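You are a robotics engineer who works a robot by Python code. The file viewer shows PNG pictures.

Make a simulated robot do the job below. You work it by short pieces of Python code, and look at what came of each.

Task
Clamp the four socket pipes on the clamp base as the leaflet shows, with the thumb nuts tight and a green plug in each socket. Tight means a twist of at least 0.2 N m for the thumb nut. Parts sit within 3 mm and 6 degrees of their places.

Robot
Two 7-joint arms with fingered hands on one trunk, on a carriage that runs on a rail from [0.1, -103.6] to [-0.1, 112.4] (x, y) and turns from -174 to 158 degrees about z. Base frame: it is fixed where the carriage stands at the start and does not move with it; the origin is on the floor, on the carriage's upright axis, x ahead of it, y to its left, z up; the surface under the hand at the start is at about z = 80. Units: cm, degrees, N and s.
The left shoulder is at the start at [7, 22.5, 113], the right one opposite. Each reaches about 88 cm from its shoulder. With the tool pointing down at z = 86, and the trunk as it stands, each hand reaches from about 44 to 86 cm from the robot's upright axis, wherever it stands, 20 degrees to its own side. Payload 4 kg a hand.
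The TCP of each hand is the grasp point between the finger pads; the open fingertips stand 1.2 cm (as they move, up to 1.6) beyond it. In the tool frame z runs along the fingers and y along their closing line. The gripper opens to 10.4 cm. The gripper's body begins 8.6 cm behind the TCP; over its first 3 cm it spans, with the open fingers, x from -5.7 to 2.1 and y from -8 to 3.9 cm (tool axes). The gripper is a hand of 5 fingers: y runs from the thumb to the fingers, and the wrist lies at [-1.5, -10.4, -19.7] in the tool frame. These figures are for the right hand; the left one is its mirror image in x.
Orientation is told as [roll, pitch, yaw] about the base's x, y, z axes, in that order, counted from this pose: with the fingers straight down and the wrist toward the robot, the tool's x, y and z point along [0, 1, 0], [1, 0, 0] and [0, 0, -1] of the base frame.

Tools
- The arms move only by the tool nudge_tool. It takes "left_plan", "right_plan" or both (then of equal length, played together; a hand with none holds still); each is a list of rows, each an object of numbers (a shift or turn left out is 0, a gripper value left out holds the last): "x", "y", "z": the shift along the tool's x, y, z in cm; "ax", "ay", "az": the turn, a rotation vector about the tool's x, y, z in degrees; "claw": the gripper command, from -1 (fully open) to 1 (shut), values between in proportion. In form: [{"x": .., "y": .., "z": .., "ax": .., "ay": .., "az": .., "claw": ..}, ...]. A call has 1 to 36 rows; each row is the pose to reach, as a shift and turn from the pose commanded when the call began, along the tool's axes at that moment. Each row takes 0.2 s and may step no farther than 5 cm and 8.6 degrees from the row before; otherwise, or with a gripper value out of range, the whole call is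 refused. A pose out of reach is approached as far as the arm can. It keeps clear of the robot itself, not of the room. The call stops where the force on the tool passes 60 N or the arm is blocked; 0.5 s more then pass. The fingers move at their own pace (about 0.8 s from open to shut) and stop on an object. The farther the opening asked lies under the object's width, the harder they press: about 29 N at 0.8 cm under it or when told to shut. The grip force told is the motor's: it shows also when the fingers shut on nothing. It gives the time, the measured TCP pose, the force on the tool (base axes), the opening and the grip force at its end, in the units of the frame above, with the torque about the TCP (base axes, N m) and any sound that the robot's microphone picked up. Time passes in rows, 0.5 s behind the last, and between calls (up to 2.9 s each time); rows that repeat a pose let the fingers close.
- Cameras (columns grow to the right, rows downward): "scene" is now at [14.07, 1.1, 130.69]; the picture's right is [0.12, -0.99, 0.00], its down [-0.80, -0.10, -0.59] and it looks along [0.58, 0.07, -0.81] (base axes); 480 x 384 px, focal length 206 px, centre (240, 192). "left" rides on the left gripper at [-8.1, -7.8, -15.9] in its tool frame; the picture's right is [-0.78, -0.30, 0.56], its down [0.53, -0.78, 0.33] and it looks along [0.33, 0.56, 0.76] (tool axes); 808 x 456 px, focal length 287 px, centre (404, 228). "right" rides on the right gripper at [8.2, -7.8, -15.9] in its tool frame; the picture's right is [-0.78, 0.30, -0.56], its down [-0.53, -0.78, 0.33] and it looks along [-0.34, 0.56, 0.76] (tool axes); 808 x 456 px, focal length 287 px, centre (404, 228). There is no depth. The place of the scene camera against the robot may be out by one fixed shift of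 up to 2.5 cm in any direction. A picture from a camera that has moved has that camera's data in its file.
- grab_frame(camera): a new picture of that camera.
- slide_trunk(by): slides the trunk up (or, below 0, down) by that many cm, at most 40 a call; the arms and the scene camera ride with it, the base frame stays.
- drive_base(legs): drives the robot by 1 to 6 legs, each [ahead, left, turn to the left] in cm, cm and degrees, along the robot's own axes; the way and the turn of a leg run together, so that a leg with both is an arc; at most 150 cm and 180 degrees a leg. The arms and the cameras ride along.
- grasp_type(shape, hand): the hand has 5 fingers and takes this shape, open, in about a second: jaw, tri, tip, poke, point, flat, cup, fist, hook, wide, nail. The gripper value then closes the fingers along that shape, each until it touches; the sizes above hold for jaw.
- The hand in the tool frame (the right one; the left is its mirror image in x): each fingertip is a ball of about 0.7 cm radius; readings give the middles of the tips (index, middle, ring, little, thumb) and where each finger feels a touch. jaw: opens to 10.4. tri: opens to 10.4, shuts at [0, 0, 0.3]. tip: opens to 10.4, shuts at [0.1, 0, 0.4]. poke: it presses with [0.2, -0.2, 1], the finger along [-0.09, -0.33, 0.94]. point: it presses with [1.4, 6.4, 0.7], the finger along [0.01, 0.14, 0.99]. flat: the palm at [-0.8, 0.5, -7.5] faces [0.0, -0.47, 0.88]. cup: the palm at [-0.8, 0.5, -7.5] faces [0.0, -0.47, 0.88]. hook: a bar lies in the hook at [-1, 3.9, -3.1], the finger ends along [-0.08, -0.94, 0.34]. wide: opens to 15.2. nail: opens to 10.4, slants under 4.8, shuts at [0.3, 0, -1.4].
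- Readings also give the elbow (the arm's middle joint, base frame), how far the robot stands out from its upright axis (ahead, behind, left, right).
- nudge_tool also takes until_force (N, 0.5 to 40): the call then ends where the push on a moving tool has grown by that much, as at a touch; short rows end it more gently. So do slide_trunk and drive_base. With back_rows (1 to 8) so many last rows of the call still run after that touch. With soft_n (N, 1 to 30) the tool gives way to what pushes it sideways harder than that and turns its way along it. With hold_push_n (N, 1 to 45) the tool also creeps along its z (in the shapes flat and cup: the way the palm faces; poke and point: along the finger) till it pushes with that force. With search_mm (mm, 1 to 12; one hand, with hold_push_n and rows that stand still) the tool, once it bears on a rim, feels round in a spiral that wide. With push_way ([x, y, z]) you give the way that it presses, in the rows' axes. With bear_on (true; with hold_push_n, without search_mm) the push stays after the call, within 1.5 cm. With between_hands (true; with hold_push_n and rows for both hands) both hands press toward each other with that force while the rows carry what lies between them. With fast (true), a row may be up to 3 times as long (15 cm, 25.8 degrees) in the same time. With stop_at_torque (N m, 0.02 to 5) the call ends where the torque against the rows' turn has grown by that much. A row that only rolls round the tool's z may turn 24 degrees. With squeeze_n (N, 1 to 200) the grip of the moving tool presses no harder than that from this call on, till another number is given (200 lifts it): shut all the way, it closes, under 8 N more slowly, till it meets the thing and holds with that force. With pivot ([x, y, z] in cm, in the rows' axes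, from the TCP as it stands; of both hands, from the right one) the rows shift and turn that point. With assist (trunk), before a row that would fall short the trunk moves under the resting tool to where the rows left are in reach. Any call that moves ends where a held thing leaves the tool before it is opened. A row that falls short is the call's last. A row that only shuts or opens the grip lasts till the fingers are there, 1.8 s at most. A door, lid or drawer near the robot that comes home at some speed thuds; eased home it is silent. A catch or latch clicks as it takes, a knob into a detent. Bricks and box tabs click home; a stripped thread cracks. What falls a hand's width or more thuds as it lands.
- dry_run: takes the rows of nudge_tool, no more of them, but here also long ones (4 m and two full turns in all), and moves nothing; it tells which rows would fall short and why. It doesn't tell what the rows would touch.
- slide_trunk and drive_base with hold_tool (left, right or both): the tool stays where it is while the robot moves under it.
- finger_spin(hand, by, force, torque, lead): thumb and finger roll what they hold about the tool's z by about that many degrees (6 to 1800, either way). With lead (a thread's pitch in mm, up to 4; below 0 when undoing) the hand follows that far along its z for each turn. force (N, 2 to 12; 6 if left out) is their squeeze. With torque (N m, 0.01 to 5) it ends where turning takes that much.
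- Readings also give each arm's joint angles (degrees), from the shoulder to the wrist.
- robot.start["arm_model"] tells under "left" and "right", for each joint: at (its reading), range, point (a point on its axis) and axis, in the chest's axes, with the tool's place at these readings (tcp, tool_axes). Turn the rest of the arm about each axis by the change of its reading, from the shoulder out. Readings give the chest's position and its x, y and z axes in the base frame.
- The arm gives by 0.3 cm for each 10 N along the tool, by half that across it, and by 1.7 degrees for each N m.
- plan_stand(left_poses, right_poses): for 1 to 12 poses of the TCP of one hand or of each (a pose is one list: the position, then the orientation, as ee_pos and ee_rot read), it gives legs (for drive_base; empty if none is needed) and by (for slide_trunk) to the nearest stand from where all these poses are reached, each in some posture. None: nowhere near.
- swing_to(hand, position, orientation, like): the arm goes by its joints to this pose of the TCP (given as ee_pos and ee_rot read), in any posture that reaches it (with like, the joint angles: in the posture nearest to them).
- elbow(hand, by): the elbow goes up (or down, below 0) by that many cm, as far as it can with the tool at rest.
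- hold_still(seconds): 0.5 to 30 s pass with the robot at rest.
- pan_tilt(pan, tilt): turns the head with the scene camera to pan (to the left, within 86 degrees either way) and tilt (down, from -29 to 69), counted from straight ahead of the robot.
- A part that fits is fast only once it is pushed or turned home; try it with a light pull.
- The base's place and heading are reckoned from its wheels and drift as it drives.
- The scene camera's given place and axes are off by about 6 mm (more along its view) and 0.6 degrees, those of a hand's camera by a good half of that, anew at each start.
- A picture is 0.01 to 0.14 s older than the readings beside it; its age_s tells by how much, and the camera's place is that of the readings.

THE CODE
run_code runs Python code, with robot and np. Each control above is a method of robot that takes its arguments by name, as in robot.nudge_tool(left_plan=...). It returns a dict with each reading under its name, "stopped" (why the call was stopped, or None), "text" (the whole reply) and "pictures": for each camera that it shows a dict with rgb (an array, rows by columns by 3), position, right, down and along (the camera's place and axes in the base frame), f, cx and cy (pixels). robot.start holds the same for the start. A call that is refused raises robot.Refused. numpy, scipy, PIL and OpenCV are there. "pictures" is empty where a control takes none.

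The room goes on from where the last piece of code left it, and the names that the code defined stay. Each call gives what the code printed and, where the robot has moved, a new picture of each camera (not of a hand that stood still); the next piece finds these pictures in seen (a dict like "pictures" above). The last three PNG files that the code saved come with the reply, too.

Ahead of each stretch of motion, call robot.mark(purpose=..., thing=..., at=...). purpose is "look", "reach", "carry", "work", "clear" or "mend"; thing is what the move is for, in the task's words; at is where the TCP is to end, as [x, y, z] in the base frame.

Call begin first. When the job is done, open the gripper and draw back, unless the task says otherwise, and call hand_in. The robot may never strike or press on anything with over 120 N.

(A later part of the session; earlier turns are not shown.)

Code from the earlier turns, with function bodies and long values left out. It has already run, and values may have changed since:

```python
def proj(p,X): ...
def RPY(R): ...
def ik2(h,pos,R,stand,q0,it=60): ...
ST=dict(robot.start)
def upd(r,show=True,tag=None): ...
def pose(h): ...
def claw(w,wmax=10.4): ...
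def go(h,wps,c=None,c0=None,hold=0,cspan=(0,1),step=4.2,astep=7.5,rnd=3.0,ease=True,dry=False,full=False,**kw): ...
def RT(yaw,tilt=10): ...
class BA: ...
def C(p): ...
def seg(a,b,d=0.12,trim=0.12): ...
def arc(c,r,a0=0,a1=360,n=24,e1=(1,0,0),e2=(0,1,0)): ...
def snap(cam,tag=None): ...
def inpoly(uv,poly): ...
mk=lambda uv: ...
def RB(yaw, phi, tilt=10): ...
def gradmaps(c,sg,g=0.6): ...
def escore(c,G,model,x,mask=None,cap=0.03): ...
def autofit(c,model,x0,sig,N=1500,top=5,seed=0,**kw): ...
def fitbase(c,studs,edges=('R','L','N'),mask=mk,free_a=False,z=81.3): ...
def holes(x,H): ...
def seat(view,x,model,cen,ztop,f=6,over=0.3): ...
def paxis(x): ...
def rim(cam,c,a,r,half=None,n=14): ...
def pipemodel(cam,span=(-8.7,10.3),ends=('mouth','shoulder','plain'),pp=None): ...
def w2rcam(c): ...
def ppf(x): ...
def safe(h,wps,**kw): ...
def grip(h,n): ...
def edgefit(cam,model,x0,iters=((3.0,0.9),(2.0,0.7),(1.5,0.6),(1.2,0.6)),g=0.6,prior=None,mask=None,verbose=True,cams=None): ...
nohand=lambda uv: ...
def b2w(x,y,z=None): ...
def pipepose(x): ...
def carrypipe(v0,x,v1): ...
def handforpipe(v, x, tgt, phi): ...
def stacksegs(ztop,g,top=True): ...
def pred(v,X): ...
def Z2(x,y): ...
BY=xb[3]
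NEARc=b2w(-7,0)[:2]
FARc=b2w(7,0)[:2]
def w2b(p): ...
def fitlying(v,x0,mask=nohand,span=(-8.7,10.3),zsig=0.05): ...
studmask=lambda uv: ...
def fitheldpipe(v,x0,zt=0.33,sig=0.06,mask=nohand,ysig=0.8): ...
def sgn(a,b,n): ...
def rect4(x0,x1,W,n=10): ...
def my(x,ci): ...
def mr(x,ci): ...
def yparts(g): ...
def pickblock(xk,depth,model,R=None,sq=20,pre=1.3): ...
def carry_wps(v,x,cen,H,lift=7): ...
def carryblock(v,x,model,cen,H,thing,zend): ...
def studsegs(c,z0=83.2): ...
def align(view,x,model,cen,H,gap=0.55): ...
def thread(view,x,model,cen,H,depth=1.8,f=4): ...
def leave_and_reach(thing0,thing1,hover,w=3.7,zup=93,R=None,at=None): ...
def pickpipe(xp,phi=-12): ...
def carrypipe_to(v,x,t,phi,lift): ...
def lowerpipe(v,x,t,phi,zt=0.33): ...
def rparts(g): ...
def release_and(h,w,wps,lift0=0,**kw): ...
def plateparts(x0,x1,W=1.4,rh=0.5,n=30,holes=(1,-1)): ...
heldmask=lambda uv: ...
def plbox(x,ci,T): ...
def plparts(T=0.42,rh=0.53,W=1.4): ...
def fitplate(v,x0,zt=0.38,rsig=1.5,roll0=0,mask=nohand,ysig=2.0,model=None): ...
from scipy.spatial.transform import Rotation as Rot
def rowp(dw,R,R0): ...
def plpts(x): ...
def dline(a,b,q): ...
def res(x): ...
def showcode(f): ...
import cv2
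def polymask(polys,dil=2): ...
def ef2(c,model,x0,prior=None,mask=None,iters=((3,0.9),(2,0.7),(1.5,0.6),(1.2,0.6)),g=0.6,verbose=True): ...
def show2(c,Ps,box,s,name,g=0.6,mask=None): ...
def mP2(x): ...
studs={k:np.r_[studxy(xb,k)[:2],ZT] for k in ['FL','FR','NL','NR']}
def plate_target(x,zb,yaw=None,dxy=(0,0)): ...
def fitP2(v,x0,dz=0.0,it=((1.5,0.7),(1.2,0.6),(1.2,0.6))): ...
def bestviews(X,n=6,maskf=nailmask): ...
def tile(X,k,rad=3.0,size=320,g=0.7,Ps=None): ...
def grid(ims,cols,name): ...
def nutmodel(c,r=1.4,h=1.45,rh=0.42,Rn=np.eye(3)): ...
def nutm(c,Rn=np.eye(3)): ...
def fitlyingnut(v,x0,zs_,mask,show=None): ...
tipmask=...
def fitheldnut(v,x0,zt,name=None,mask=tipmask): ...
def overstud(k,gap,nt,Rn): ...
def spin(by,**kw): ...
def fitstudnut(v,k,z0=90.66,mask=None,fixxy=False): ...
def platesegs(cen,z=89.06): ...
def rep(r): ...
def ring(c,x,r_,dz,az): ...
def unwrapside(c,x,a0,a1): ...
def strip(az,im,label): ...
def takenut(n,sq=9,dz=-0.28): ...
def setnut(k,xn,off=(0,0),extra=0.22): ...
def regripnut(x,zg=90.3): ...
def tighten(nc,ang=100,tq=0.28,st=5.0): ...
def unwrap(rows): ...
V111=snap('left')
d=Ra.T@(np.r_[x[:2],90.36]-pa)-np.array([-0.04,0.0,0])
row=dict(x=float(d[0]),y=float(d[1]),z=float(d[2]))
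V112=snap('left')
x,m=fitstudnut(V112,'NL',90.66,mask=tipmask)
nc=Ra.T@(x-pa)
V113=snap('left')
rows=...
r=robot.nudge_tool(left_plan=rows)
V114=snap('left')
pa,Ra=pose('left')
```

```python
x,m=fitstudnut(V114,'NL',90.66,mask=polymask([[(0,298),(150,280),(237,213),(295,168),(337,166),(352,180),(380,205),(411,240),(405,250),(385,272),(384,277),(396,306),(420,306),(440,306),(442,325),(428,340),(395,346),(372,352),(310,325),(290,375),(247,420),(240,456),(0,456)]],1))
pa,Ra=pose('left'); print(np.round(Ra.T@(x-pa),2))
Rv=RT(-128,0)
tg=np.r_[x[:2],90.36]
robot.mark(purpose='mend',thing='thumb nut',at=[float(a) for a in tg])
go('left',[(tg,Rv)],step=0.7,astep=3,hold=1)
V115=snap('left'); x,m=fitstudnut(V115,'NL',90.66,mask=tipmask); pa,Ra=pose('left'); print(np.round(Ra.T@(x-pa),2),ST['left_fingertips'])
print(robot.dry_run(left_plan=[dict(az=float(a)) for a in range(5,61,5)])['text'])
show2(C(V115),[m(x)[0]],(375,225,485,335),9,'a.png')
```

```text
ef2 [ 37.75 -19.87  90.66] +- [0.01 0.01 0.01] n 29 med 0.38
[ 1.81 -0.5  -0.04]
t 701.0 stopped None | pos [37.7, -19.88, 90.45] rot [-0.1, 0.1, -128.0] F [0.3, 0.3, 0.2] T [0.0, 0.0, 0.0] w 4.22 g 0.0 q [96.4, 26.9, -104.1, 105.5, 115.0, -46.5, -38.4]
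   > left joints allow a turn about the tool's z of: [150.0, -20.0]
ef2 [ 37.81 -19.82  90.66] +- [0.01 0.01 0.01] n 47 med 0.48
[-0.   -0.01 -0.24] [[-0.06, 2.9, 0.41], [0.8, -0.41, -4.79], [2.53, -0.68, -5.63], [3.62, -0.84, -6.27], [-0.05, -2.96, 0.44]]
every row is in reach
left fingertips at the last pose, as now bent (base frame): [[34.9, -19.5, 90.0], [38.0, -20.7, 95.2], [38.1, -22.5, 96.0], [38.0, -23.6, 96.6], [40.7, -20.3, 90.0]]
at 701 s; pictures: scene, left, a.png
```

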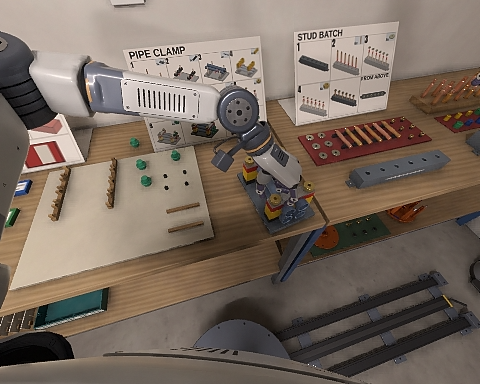

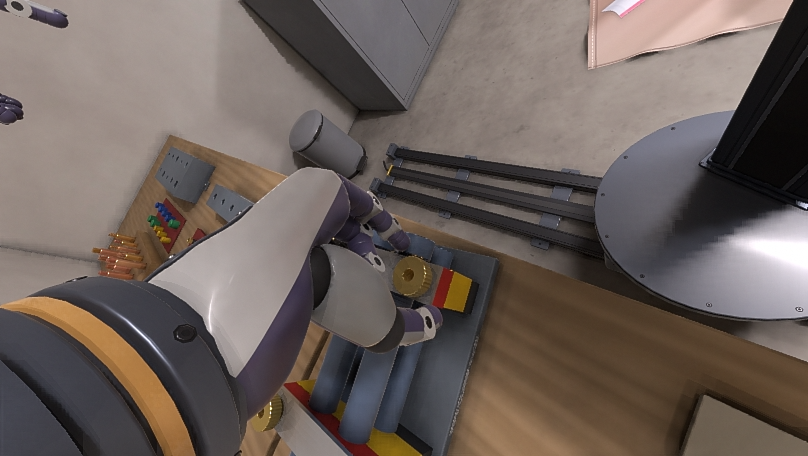

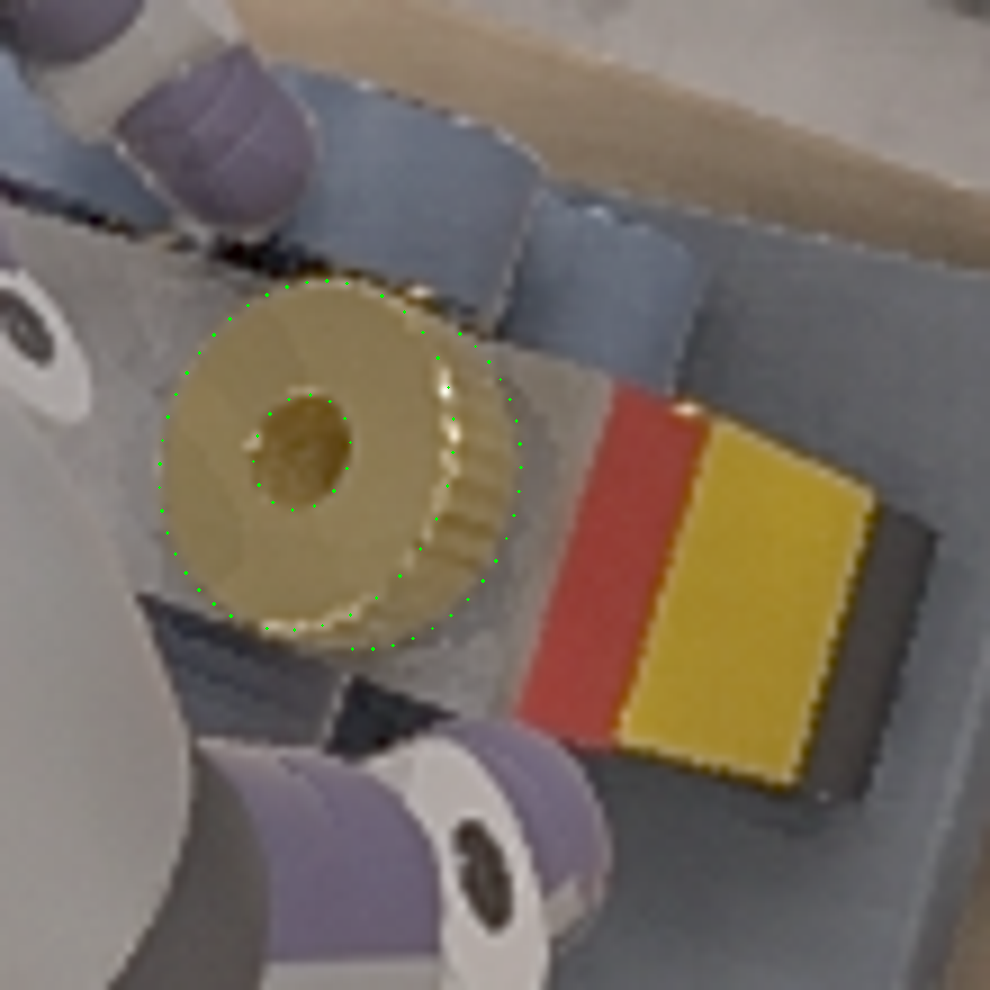

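```python
robot.mark(purpose='work',thing='thumb nut',at=[float(a) for a in tg])
row=dict(x=0.02,y=0.0,z=0.1)
r=robot.nudge_tool(left_plan=[dict(row,claw=1.0),dict(row,claw=1.0),dict(row,claw=1.0)],squeeze_n=200); upd(r,False); rep(r)
V116=snap('left')
x,m=fitstudnut(V116,'NL',90.66,mask=tipmask); pa,Ra=pose('left'); nc=Ra.T@(x-pa); print(np.round(nc,2), 'Ftool',np.round(Ra.T@np.array(r['left_mean force']),1))
assert ST['left_grip_force']>15 and abs(nc[0])<0.13
r=tighten(nc,ang=28,tq=0.32,st=4.0)
V117=snap('left'); x,m=fitstudnut(V117,'NL',90.66,mask=tipmask); pa,Ra=pose('left'); nc=Ra.T@(x-pa); print(np.round(nc,2),'Ftool',np.round(Ra.T@np.array(r['left_wrist_force']),1))
show2(C(V117),[],(360,210,490,340),8,'a.png')
```

```text
None pos [37.72, -19.78, 90.23] rot [-0.1, 0.2, -128.1] F [-0.5, -0.1, -0.9] [0.0, -0.17, -0.01] T [-0.04, 0.0, 0.02] tips [-0.1, 1.65, 0.51] [-0.06, -1.9, 0.35] touch [[0.04, 1.38, 0.54], None, None, None, [0.01, -1.36, 0.41]] w 1.77 g 28.9 []
ef2 [ 37.76 -19.83  90.66] +- [0.01 0.01 0.01] n 46 med 0.4
[-0.03 -0.02 -0.37] Ftool [0.1 0.1 0. ]
None pos [37.87, -20.01, 90.22] rot [0.0, -0.2, -155.8] F [3.2, -3.3, -0.8] None T [-0.04, 0.0, 0.28] tips [0.01, 1.71, 0.41] [-0.45, -1.66, 0.27] touch [[0.0, 1.37, 0.43], None, None, None, [-0.29, -1.16, 0.34]] w 1.6 g 28.9 []
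ef2 [ 37.43 -20.08  90.66] +- [0.01 0.02 0.01] n 27 med 0.41
[-0.    0.45 -0.34] Ftool [ 4.3 -1.6  0.8]
at 704 s; pictures: scene, left, a.png
```

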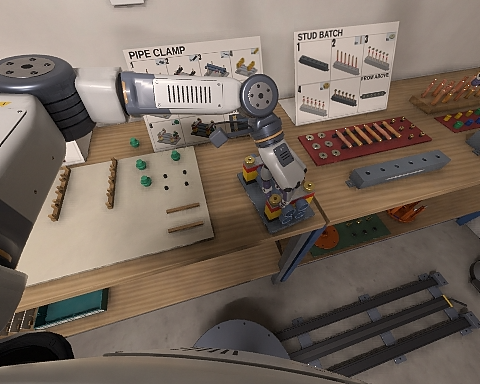

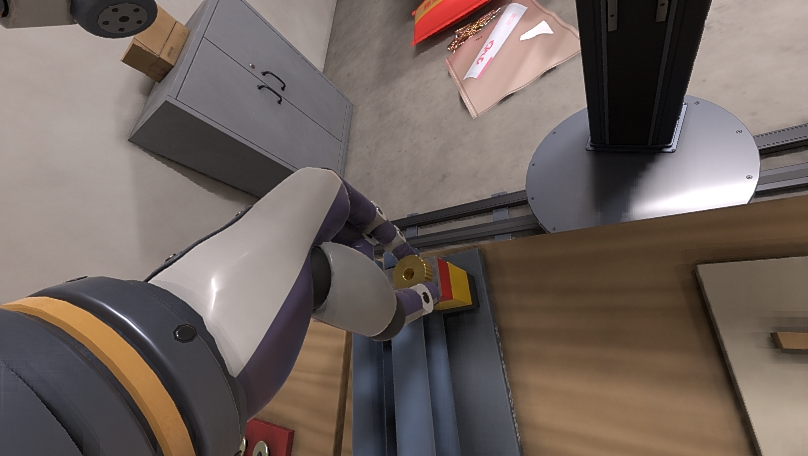

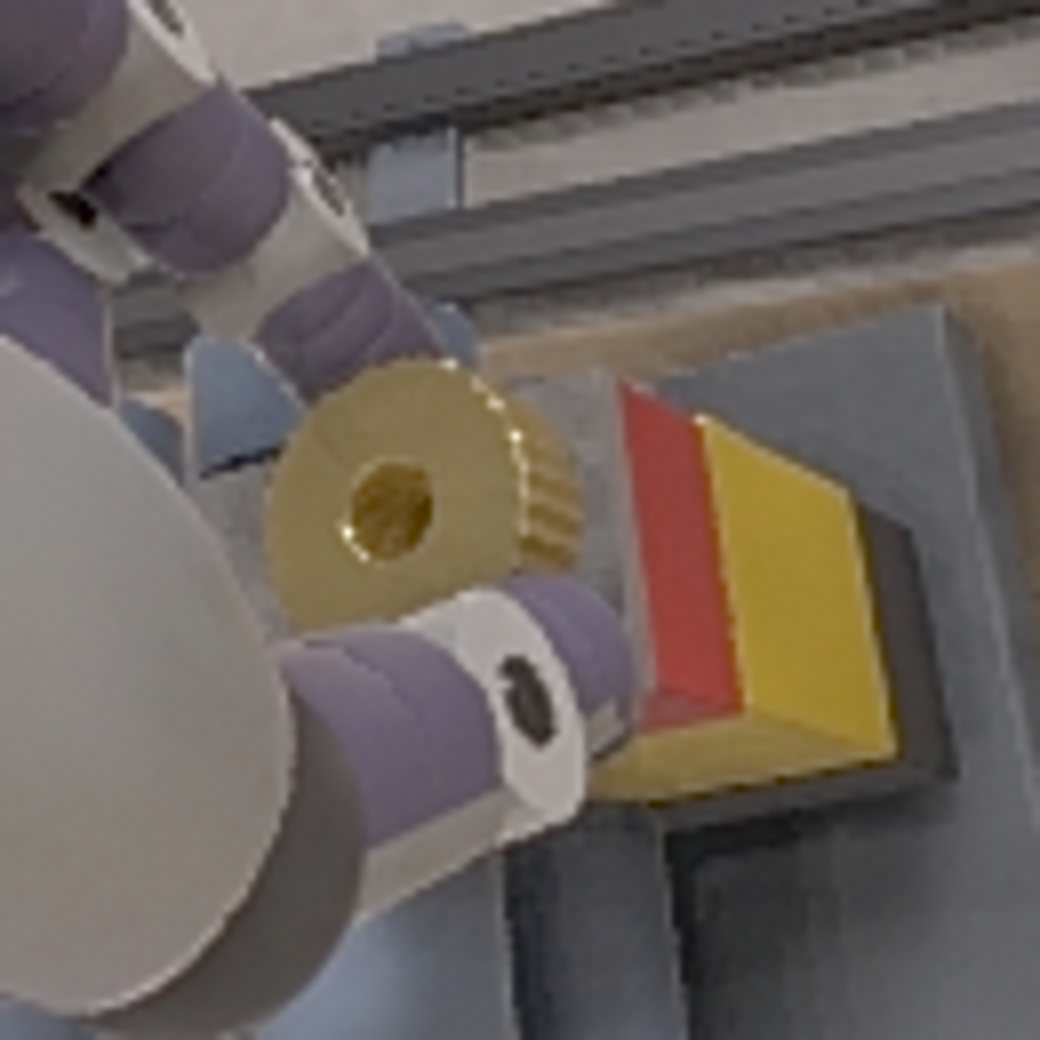

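```python
allV={k:globals()[k] for k in list(globals()) if k[0]=='V' and k[1:].isdigit()}
PL0={'A':np.array([59.5,11.3,84.05]),'B':np.array([66.5,13.1,84.05]),'C':np.array([67.57,2.29,84.05]),'D':np.array([79.14,15.73,83.25])}
ims=[]
for k,X in PL0.items():
    bv=bestviews(X-[0,0,1.5],40,maskf=tipmask)
    # nearest three and three most oblique
    ob=sorted(bv,key=lambda a:(C(allV[a[1]])['position'][2]-X[2])/np.linalg.norm(C(allV[a[1]])['position']-X)+a[0]*0.008)
    ks=[a[1] for a in bv[:3]]+[a[1] for a in ob[:3]]; print(k,ks)
    ims+=[tile(X-[0,0,1.5],kk,rad=3.8,size=320) for kk in ks]
grid(ims,6,'a.png')
```

```text
A ['V38', 'V37', 'V24', 'V13', 'V12', 'V11']
B ['V43', 'V42', 'V38', 'V12', 'V18', 'V35']
C ['V37', 'V98', 'V97', 'V13', 'V12', 'V15']
D ['V43', 'V42', 'V38', 'V78', 'V18', 'V24']
at 704 s; pictures: a.png
```

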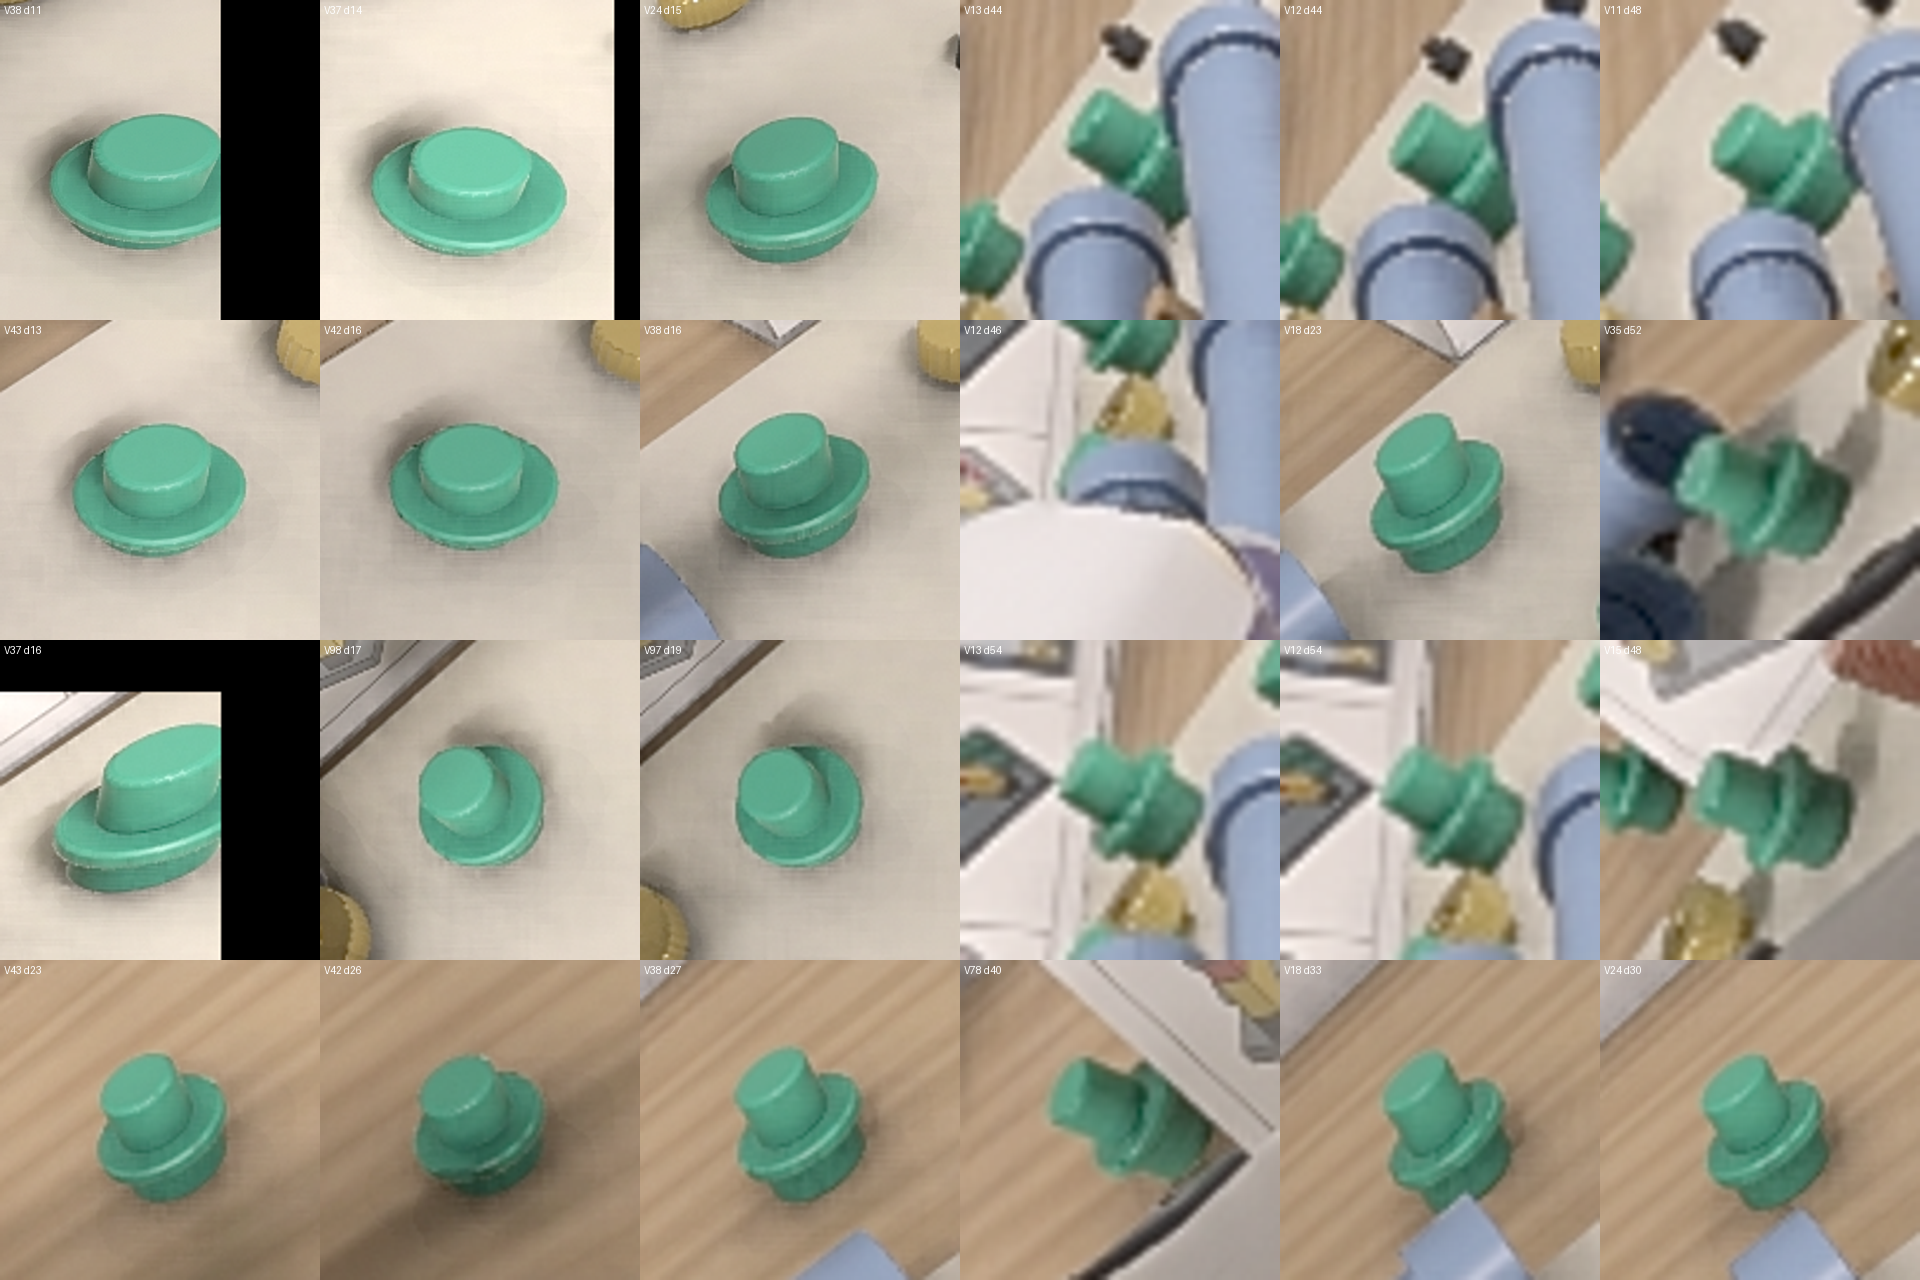

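```python
NR_=36; NS_=8
def revpts(cpos,t,a,segs):
    # t: centre of knob top, a: unit axis from knob to shank; segs: (s0,r0,s1,r1)
    d=cpos-t; e1=d-(d@a)*a; D=np.linalg.norm(e1); e1=e1/D; e2=np.cross(a,e1); h=d@a
    Ps=[];Ts=[]; th=np.linspace(0,2*np.pi,NR_,endpoint=False)+0.03
    for s0,r0,s1,r1 in segs:
        for s_,r_ in ((s0,r0),(s1,r1)):
            Ps.append(t+s_*a+r_*(np.cos(th)[:,None]*e1+np.sin(th)[:,None]*e2)); Ts.append(-np.sin(th)[:,None]*e1+np.cos(th)[:,None]*e2)
        k=(r1-r0)/(s1-s0); cs=np.clip((r0+k*(h-s0))/D,-0.999,0.999)
        for sg in (1,-1):
            e=cs*e1+sg*np.sqrt(1-cs*cs)*e2; f=np.linspace(0.12,0.88,NS_)[:,None]
            p0=t+s0*a+r0*e; p1=t+s1*a+r1*e
            Ps.append(p0+f*(p1-p0)); Ts.append(np.tile((p1-p0)/np.linalg.norm(p1-p0),(NS_,1)))
    return np.concatenate(Ps),np.concatenate(Ts)
def silmask(nseg,other=None,tol=0.25):
    n=2*NR_+2*NS_
    def f(uv):
        hs=[cv2.convexHull(uv[i*n:(i+1)*n].astype(np.float32)) for i in range(nseg)]
        ok=np.ones(len(uv),bool)
        for j,u in enumerate(uv):
            for i,h_ in enumerate(hs):
                dd=cv2.pointPolygonTest(h_,(float(u[0]),float(u[1])),True)
                if (i==j//n and dd>tol) or (i!=j//n and dd>-0.6): ok[j]=False; break
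        if other is not None: ok&=other(uv)
        return ok
    return f
def plugsegs(g):
    rk,lk,rf,tf,rs,ls=g; return [(0.03,rk,lk,rk),(lk+0.04,rf,lk+tf-0.04,rf),(lk+tf,rs,lk+tf+ls-0.05,rs)]
G0=np.array([0.9,1.5,1.55,0.4,1.25,1.3])
ims=[]; res_=[]
for nme,zs_,ks in [('A',80.82,['V24','V18','V97']),('B',80.82,['V38','V18','V17']),('C',80.82,['V98','V97','V75']),('D',80.03,['V43','V38','V17'])]:
    for k in ks:
        c=C(allV[k])
        mdl=lambda x: revpts(c['position'],np.array([x[0],x[1],zs_+x[3]+x[5]+x[7]]),np.array([0,0,-1.]),plugsegs(x[2:]))
        X0=PL0[nme][:2]+({'A':[-0.5,0.0]}.get(nme,[0,0]))
        x=np.r_[X0,G0]; mk=silmask(3,polymask([]))
        x=ef2(c,mdl,x,lambda x:(x[2:]-G0)/0.03,mk,iters=((8,1.5),(5,1.2),(3,0.9)),verbose=False)
        x=ef2(c,mdl,x,lambda x:(x[2:]-G0)/0.3,mk,verbose=False)
        print(nme,k,np.round(x,2),round(x[3]+x[5]+x[7],2)); P_=mdl(x)[0]; res_.append((nme,x))
        ims.append(tile(np.r_[x[:2],zs_+1.6],k,rad=3.2,size=440,Ps=P_[mk(proj(c,P_))]))
grid(ims,4,'a.png')
```

```text
A V24 [59.39 11.76  0.91  1.43  1.57  0.3   1.31  1.02] 2.75
A V18 [59.42 11.84  0.91  1.43  1.56  0.3   1.22  1.14] 2.87
A V97 [59.21 11.81  0.91  1.11  1.44  0.2   1.25  2.01] 3.32
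B V38 [66.94 13.17  0.91  1.42  1.56  0.32  1.22  1.17] 2.91
B V18 [66.91 13.24  0.89  1.43  1.55  0.33  1.23  1.13] 2.89
B V17 [66.85 13.27  0.89  1.44  1.55  0.35  1.22  1.08] 2.86
C V98 [67.83  2.44  0.8   1.62  1.55  0.23  1.2   1.19] 3.04
C V97 [67.88  2.43  0.85  1.54  1.56  0.29  1.27  1.07] 2.9
C V75 [68.21  2.51  0.86  1.44  1.53  0.26  1.17  1.21] 2.91
D V43 [79.48 15.81  0.89  1.38  1.53  0.32  1.22  1.17] 2.87
D V38 [79.84 15.75  0.89  1.38  1.52  0.3   1.22  1.22] 2.9
D V17 [79.62 15.83  0.87  1.33  1.51  0.36  1.19  1.18] 2.87
at 704 s; pictures: a.png
```

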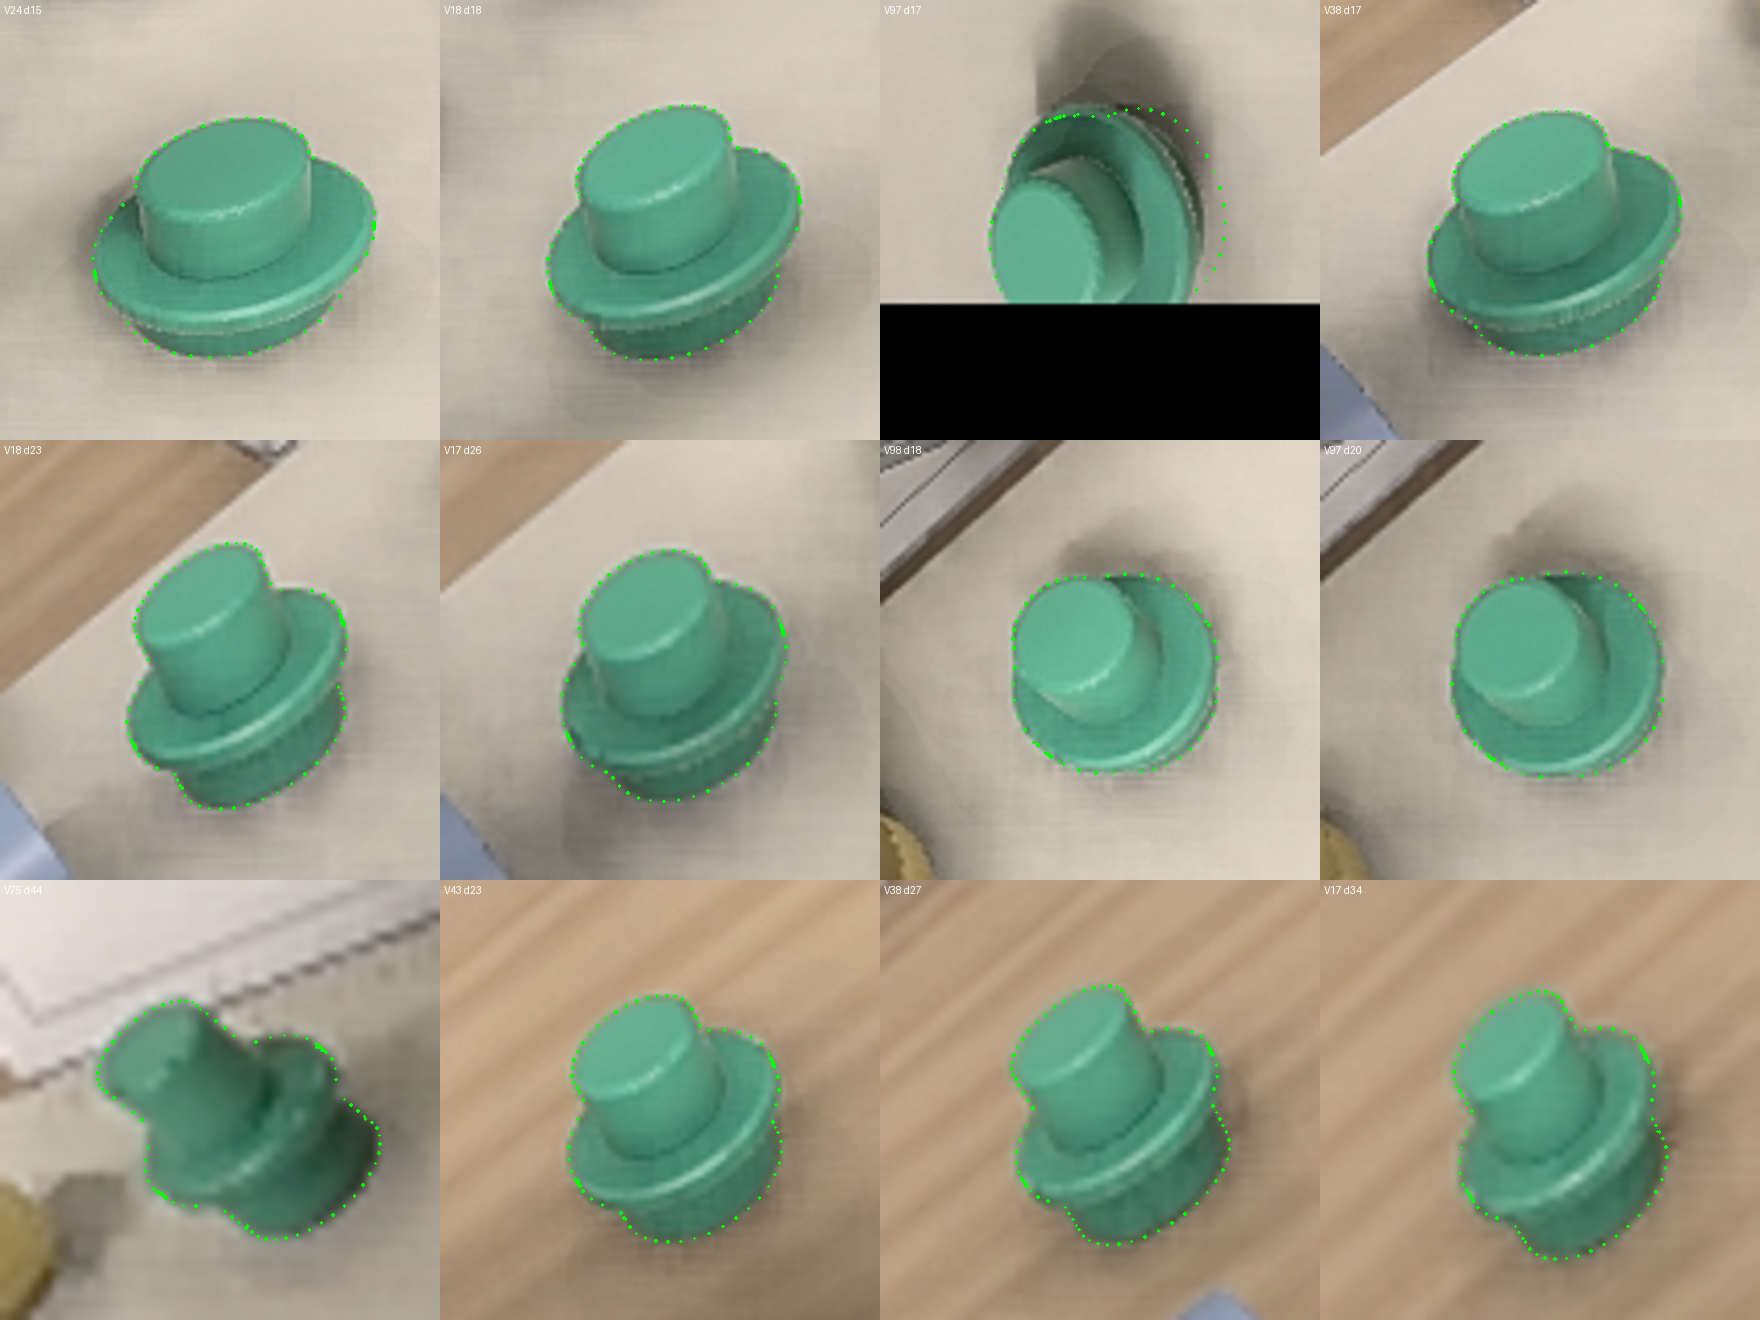

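```python
GP=np.array([0.89,1.42,1.55,0.33,1.22,1.2]); HP=3.15
PLG={'A':np.array([59.3,11.8,80.82+HP]),'B':np.array([66.8,13.15,80.82+HP]),'C':np.array([67.75,2.38,80.82+HP]),'D':np.array([79.3,15.75,80.03+HP])}
U=np.array([np.cos(np.radians(BY)),np.sin(np.radians(BY)),0]); N_=np.array([-U[1],U[0],0]); Z_=np.array([0,0,1.])
SOCK={'LL':b2w(-10.2,2,83.12),'LR':b2w(-10.2,-2,83.12),'UL':b2w(-10.2,2,86.9),'UR':b2w(-10.2,-2,86.9)}
def Rins(al,rho):
    a=np.radians(al); R=np.stack([np.sin(a)*U+np.cos(a)*Z_,-N_,np.cos(a)*U-np.sin(a)*Z_],1)
    return Rot.from_rotvec(np.radians(rho)*U).as_matrix()@R
def Rpick(al,yaw):
    R=RT(yaw,0); return R@Rot.from_rotvec([0,-np.radians(al),0]).as_matrix()
print(np.round(Rpick(30,0).T@[0,0,-1],2),np.round(Rins(30,0).T@U,2),np.round(RPY(Rpick(30,0)),1))
q0=np.array([85,40,-100,110,75,-45,10.])
for stand in [(0,-23,113.0),(0,-23,120.0),(8,-40,113.0),(12,-55,113.0)]:
    print('stand',stand)
    for al in (30,):
        for rho in (-90,-60,-30,0,30,60,90):
            s_=''
            for k,back in (('LL',5.0),('LR',1.0),('UR',1.0)):
                o=ik2('left',SOCK[k]-back*U,Rins(al,rho),stand,q0)
                s_+=f' {k} e{o[1]:.1f} m{o[2]:.0f} q{np.round(o[0]).astype(int).tolist()}'
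            R=Rins(al,rho); print(al,rho,s_,'el',np.round(o[3]),'wr',np.round(SOCK['LL']-5*U+R@[1.5,-10.4,-19.7]))
```

```text
[0.5  0.   0.87] [0.5  0.   0.87] [-30.   0.   0.]
stand (0, -23, 113.0)
30 -90  LL e0.0 m24 q[6, 1, -80, 82, -122, -87, 102] LR e0.0 m21 q[13, -2, -79, 76, -116, -86, 105] UR e0.0 m22 q[13, -1, -79, 84, -115, -83, 99] el [22. 13. 80.] wr [ 12. -15.  73.]
30 -60  LL e0.0 m31 q[5, 8, -81, 102, -102, -70, 65] LR e0.0 m29 q[12, 6, -80, 96, -96, -69, 67] UR e0.0 m28 q[14, 5, -79, 103, -92, -68, 60] el [24. 16. 80.] wr [ 12. -12.  80.]
30 -30  LL e0.0 m29 q[5, 6, -79, 114, -73, -69, 20] LR e0.0 m27 q[15, 4, -79, 108, -64, -70, 23] UR e0.0 m26 q[17, 3, -78, 113, -61, -73, 16] el [25. 14. 81.] wr [ 12. -12.  88.]
30 0  LL e0.0 m20 q[13, -3, -79, 115, -49, -91, -13] LR e0.0 m20 q[32, -3, -84, 108, -33, -95, -1] UR e0.0 m8 q[54, -4, -95, 112, -13, -107, 14] el [39.  3. 93.] wr [ 12. -16.  94.]
30 30  LL e0.0 m3 q[82, -20, -112, 104, 42, -109, 33] LR e0.0 m7 q[78, -16, -108, 97, 35, -105, 21] UR e0.0 m5 q[89, -18, -109, 99, 46, -102, 26] el [ 40.  -6. 112.] wr [ 13. -23.  98.]
30 60  LL e2.7 m0 q[79, -23, -110, 86, 59, -112, 7] LR e2.0 m0 q[77, -23, -107, 76, 53, -109, -4] UR e2.5 m0 q[86, -23, -107, 79, 62, -108, -2] el [ 37.  -8. 110.] wr [ 14. -31.  98.]
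30 90  LL e10.5 m0 q[75, -23, -116, 65, 72, -115, -16] LR e12.0 m0 q[71, -23, -112, 52, 59, -115, -30] UR e11.6 m0 q[80, -23, -113, 57, 69, -115, -27] el [ 37.  -8. 107.] wr [ 15. -38.  94.]
stand (0, -23, 120.0)
30 -90  LL e0.0 m20 q[5, -3, -79, 64, -123, -95, 114] LR e0.0 m16 q[12, -7, -79, 57, -118, -93, 117] UR e0.0 m19 q[12, -4, -79, 68, -117, -89, 110] el [21. 11. 87.] wr [ 12. -15.  73.]
30 -60  LL e0.0 m30 q[5, 7, -82, 88, -107, -74, 78] LR e0.0 m27 q[11, 4, -81, 83, -101, -72, 80] UR e0.0 m28 q[12, 5, -80, 90, -98, -70, 73] el [23. 16. 87.] wr [ 12. -12.  80.]
30 -30  LL e0.0 m31 q[5, 8, -81, 103, -79, -67, 34] LR e0.0 m28 q[14, 5, -80, 98, -71, -67, 35] UR e0.0 m28 q[15, 5, -80, 104, -67, -69, 28] el [24. 15. 87.] wr [ 12. -12.  88.]
30 0  LL e0.0 m23 q[8, 0, -78, 106, -53, -81, -5] LR e0.0 m22 q[22, -1, -81, 100, -42, -83, 1] UR e0.0 m21 q[25, -2, -81, 105, -38, -89, -2] el [28.  9. 89.] wr [ 12. -16.  94.]
30 30  LL e0.0 m2 q[51, -11, -104, 97, 6, -113, 10] LR e0.0 m10 q[51, -11, -98, 90, 4, -105, 3] UR e0.0 m9 q[67, -14, -105, 94, 22, -106, 14] el [ 39.  -3. 107.] wr [ 13. -23.  98.]
30 60  LL e0.6 m0 q[62, -23, -110, 78, 40, -114, 0] LR e0.5 m0 q[59, -23, -103, 68, 30, -110, -12] UR e1.4 m0 q[69, -23, -106, 73, 44, -110, -7] el [ 36.  -7. 109.] wr [ 14. -31.  98.]
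30 90  LL e10.5 m0 q[58, -23, -114, 54, 49, -115, -24] LR e13.5 m0 q[51, -23, -100, 40, 26, -115, -41] UR e12.4 m0 q[63, -23, -108, 47, 47, -115, -34] el [ 34.  -6. 105.] wr [ 15. -38.  94.]
stand (8, -40, 113.0)
30 -90  LL e0.0 m20 q[8, -3, -70, 75, -120, -93, 99] LR e0.0 m19 q[15, -4, -69, 69, -114, -92, 102] UR e0.0 m20 q[16, -3, -69, 78, -113, -89, 96] el [25. 12. 81.] wr [ 12. -15.  73.]
30 -60  LL e0.0 m26 q[7, 3, -72, 96, -101, -77, 63] LR e0.0 m26 q[14, 3, -71, 91, -94, -76, 65] UR e0.0 m26 q[15, 3, -70, 97, -91, -75, 58] el [27. 15. 80.] wr [ 12. -12.  80.]
30 -30  LL e0.0 m24 q[8, 1, -70, 107, -75, -77, 22] LR e0.0 m26 q[18, 3, -70, 103, -65, -78, 25] UR e0.0 m25 q[19, 2, -69, 107, -63, -80, 18] el [29. 12. 81.] wr [ 12. -12.  88.]
30 0  LL e0.9 m0 q[74, -7, -114, 108, 15, -115, 51] LR e0.0 m6 q[62, 1, -99, 102, -4, -109, 31] UR e0.0 m7 q[84, -4, -112, 106, 22, -108, 50] el [ 43.  -4. 109.] wr [ 12. -16.  94.]
30 30  LL e0.0 m9 q[88, -14, -115, 97, 52, -104, 39] LR e0.0 m13 q[85, -10, -111, 90, 46, -101, 29] UR e0.0 m12 q[93, -11, -112, 93, 54, -99, 30] el [ 40.  -7. 114.] wr [ 13. -23.  98.]
30 60  LL e0.0 m3 q[86, -20, -113, 77, 70, -107, 10] LR e0.0 m4 q[83, -19, -110, 68, 63, -105, -1] UR e0.0 m4 q[90, -19, -111, 71, 70, -105, 0] el [ 36.  -9. 112.] wr [ 14. -31.  98.]
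30 90  LL e6.0 m0 q[77, -23, -116, 51, 76, -115, -20] LR e8.2 m0 q[71, -23, -108, 35, 58, -115, -35] UR e7.0 m0 q[80, -23, -113, 41, 71, -115, -32] el [ 33. -10. 107.] wr [ 15. -38.  94.]
stand (12, -55, 113.0)
30 -90  LL e0.0 m19 q[7, -1, -58, 77, -121, -96, 96] LR e0.0 m21 q[13, 0, -57, 72, -116, -94, 100] UR e0.0 m24 q[14, 1, -57, 80, -115, -91, 93] el [27. 11. 80.] wr [ 12. -15.  73.]
30 -60  LL e0.0 m28 q[4, 5, -61, 97, -102, -81, 61] LR e0.0 m30 q[11, 7, -59, 93, -95, -79, 63] UR e0.0 m30 q[12, 7, -59, 99, -93, -78, 57] el [29. 14. 80.] wr [ 12. -12.  80.]
30 -30  LL e0.0 m26 q[5, 3, -59, 109, -77, -80, 22] LR e0.0 m30 q[15, 7, -59, 105, -68, -81, 24] UR e0.0 m28 q[16, 5, -57, 110, -66, -82, 18] el [30. 12. 81.] wr [ 12. -12.  88.]
30 0  LL e0.0 m5 q[93, -6, -127, 110, 41, -110, 77] LR e0.0 m6 q[84, 5, -118, 105, 25, -109, 60] UR e0.0 m10 q[96, 2, -123, 108, 38, -105, 66] el [ 41.  -9. 116.] wr [ 12. -16.  94.]
30 30  LL e0.0 m15 q[95, -5, -121, 99, 61, -100, 47] LR e0.0 m17 q[91, 0, -118, 93, 55, -98, 37] UR e0.0 m18 q[98, 0, -118, 96, 61, -97, 38] el [ 40. -10. 117.] wr [ 13. -23.  98.]
30 60  LL e0.0 m13 q[91, -9, -118, 80, 79, -102, 16] LR e0.0 m13 q[88, -7, -116, 72, 73, -102, 7] UR e0.0 m13 q[95, -7, -117, 75, 79, -102, 7] el [ 37. -12. 115.] wr [ 14. -31.  98.]
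30 90  LL e0.0 m0 q[82, -17, -120, 55, 88, -115, -14] LR e0.0 m0 q[78, -18, -116, 41, 76, -115, -27] UR e0.1 m0 q[85, -17, -120, 47, 85, -115, -25] el [ 31. -14. 109.] wr [ 15. -38.  94.]
at 704 s; pictures: none, as the robot has not moved
```

```python
import itertools,time
t0=time.time(); out=[]
q0=np.array([90,0,-115,95,55,-95,35.])
for y_,hd,z_ in itertools.product((0,10,20,28),(-23,-45,-65,-85),(108,113,120)):
    for al,rho in itertools.product((30,40),(0,20,40,60)):
        R=Rins(al,rho); ms=[];q=q0
        for k,back in (('LL',5.0),('LR',1.0),('UR',1.0)):
            o=ik2('left',SOCK[k]-back*U,R,(y_,hd,z_),q,it=25); q=o[0]; ms.append(o[2] if o[1]<0.05 else -o[1])
            if ms[-1]<3: break
        wr=SOCK['LL']-5*U+R@[1.5,-10.4,-19.7]
        out.append((round(min(ms),1),y_,hd,z_,al,rho,round(np.hypot(wr[0],wr[1]-y_)),np.round(o[3]).tolist(),np.round(o[0]).astype(int).tolist()))
    if time.time()-t0>100: print('cut'); break
out.sort(key=lambda a:-a[0])
for o in [o for o in out if o[7][2]>100][:30]: print(o)
print('no drive'); 
for o in [o for o in out if o[1]==0 and o[2]==-23 and o[7][2]>98][:6]: print(o)
```

```text
(np.float64(23.0), 28, -65, 120, 40, 20, 51, [37.0, 1.0, 111.0], [75, 3, -97, 64, 35, -91, 26])
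(np.float64(21.2), 28, -65, 113, 40, 20, 51, [38.0, 1.0, 111.0], [87, 4, -103, 69, 47, -92, 28])
(np.float64(20.7), 28, -85, 120, 40, 40, 57, [39.0, -7.0, 116.0], [84, 26, -108, 72, 61, -94, 23])
(np.float64(20.5), 28, -65, 120, 40, 0, 46, [40.0, 4.0, 108.0], [70, 9, -95, 77, 14, -92, 42])
(np.float64(20.3), 28, -65, 108, 40, 20, 51, [38.0, 1.0, 110.0], [94, 4, -105, 71, 55, -93, 27])
(np.float64(20.3), 28, -85, 120, 40, 20, 51, [42.0, -5.0, 115.0], [82, 32, -107, 88, 44, -94, 42])
(np.float64(19.6), 20, -65, 120, 40, 40, 50, [39.0, -7.0, 115.0], [83, 6, -109, 71, 60, -95, 22])
(np.float64(19.5), 10, -65, 108, 40, 40, 40, [43.0, -13.0, 119.0], [110, 15, -120, 104, 82, -94, 36])
(np.float64(19.4), 28, -65, 120, 30, 20, 50, [35.0, 1.0, 109.0], [72, 0, -97, 62, 25, -94, 22])
(np.float64(19.2), 10, -65, 113, 40, 40, 40, [43.0, -14.0, 119.0], [102, 14, -120, 102, 76, -94, 39])
(np.float64(19.0), 0, -65, 113, 40, 60, 37, [45.0, -23.0, 120.0], [105, 17, -125, 111, 90, -96, 34])
(np.float64(18.9), 20, -65, 108, 40, 20, 44, [42.0, -5.0, 115.0], [103, 12, -114, 94, 63, -93, 42])
(np.float64(18.9), 20, -65, 120, 40, 20, 44, [42.0, -5.0, 115.0], [83, 12, -109, 87, 44, -95, 42])
(np.float64(18.8), 20, -85, 120, 40, 40, 50, [43.0, -12.0, 118.0], [88, 34, -115, 94, 64, -96, 36])
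(np.float64(18.7), 0, -65, 108, 40, 60, 37, [44.0, -21.0, 120.0], [113, 17, -124, 113, 97, -96, 31])
(np.float64(18.6), 0, -45, 108, 40, 40, 31, [42.0, -13.0, 120.0], [111, 0, -115, 109, 81, -92, 37])
(np.float64(18.6), 10, -65, 120, 40, 40, 40, [44.0, -14.0, 119.0], [91, 14, -118, 98, 66, -95, 40])
(np.float64(18.6), 20, -65, 113, 40, 20, 44, [42.0, -5.0, 115.0], [95, 12, -113, 92, 55, -94, 43])
(np.float64(18.5), 20, -65, 113, 40, 40, 50, [39.0, -7.0, 115.0], [95, 6, -113, 76, 71, -96, 23])
(np.float64(18.5), 28, -85, 113, 40, 40, 57, [40.0, -7.0, 115.0], [94, 27, -113, 77, 70, -96, 22])
(np.float64(18.4), 0, -65, 120, 40, 60, 37, [45.0, -23.0, 120.0], [93, 17, -124, 106, 81, -96, 35])
(np.float64(18.3), 0, -45, 113, 40, 40, 31, [43.0, -14.0, 120.0], [103, 0, -117, 107, 74, -94, 39])
(np.float64(18.3), 0, -65, 108, 30, 60, 34, [42.0, -23.0, 120.0], [114, 13, -127, 116, 93, -96, 30])
(np.float64(18.3), 10, -65, 108, 40, 20, 35, [44.0, -11.0, 119.0], [112, 17, -121, 117, 67, -94, 57])
(np.float64(18.2), 0, -45, 108, 40, 20, 26, [43.0, -11.0, 121.0], [113, 3, -117, 121, 66, -92, 58])
(np.float64(18.2), 28, -85, 113, 40, 20, 51, [43.0, -5.0, 114.0], [94, 33, -112, 92, 53, -96, 42])
(np.float64(18.1), 20, -65, 108, 40, 40, 50, [39.0, -6.0, 114.0], [102, 6, -114, 78, 77, -96, 21])
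(np.float64(18.1), 28, -65, 113, 40, 0, 46, [41.0, 2.0, 109.0], [83, 10, -102, 83, 28, -94, 46])
(np.float64(18.1), 28, -85, 120, 30, 40, 55, [38.0, -7.0, 115.0], [83, 24, -111, 74, 55, -97, 21])
(np.float64(18.0), 0, -65, 113, 40, 40, 31, [46.0, -21.0, 122.0], [107, 20, -125, 123, 76, -94, 53])
no drive
(np.float64(11.1), 0, -23, 120, 40, 20, 26, [41.0, -0.0, 106.0], [66, -9, -102, 99, 21, -102, 24])
(np.float64(9.6), 0, -23, 108, 40, 0, 21, [44.0, -1.0, 110.0], [95, -8, -106, 117, 33, -98, 53])
(np.float64(7.6), 0, -23, 113, 40, 20, 26, [42.0, -3.0, 112.0], [89, -12, -106, 104, 44, -97, 36])
(np.float64(7.4), 0, -23, 113, 40, 0, 21, [43.0, 2.0, 102.0], [73, -4, -101, 114, 12, -103, 37])
(np.float64(6.4), 0, -23, 108, 40, 20, 26, [41.0, -3.0, 114.0], [102, -13, -105, 106, 55, -93, 39])
(np.float64(4.8), 0, -23, 113, 30, 20, 24, [41.0, -4.0, 109.0], [83, -14, -107, 104, 33, -105, 30])
at 704 s; pictures: none, as the robot has not moved
```

```python
pa,Ra=pose('left')
RF=RT(-100,0); fl=np.array([51.32,-17.92])
w=[(pa+[0,0,2.8],RT(-151,0)),(np.array([49.5,-18.0,93.6]),RT(-106,0)),(np.r_[fl,92.0],RF),(np.r_[fl,91.3],RF)]
safe('left',w,step=2.5,astep=8,rnd=1.5)
robot.mark(purpose='clear',thing='thumb nut',at=[37.8,-20.0,93.0])
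r=robot.nudge_tool(left_plan=[{'claw':claw(4.2)}]); upd(r,False); rep(r)
robot.mark(purpose='reach',thing='thumb nut',at=[51.32,-17.92,90.36])
go('left',w,step=2.5,astep=8,rnd=1.5,hold=1)
V118=snap('left'); x,m=fitstudnut(V118,'FL',90.66,mask=tipmask); pa,Ra=pose('left'); print(np.round(Ra.T@(x-pa),2),ST['left_fingertips'])
show2(C(V118),[m(x)[0],np.concatenate([arc(np.r_[studs[k][:2],90.66],1.3)[0] for k in studs])],(350,40,660,340),4.5,'a.png')
```

```text
None pos [37.86, -20.03, 90.22] rot [0.1, -0.3, -155.4] F [-0.8, 0.5, -0.4] [0.03, 0.02, -0.17] T [0.02, -0.01, 0.0] tips [-0.02, 2.97, 0.44] [0.0, -2.92, 0.33] touch None w 4.27 g 0.1 []
t 709.1 stopped None | pos [51.24, -17.94, 91.47] rot [0.3, 0.6, -100.6] F [0.3, 0.7, -0.1] T [-0.01, 0.02, 0.0] w 4.21 g 0.1 q [99.2, 33.9, -106.9, 95.8, 111.4, -43.4, -25.2]
   > left joints allow a turn about the tool's z of: [150.0, -20.0]
ef2 [ 51.61 -17.99  90.66] +- [0.01 0.01 0.01] n 49 med 0.28
[ 0.36 -0.01  0.9 ] [[0.0, 2.84, 0.45], [0.92, -0.41, -4.66], [2.51, -0.66, -5.57], [3.6, -0.82, -6.25], [0.0, -2.92, 0.33]]
at 709 s; pictures: scene, left, a.png
```

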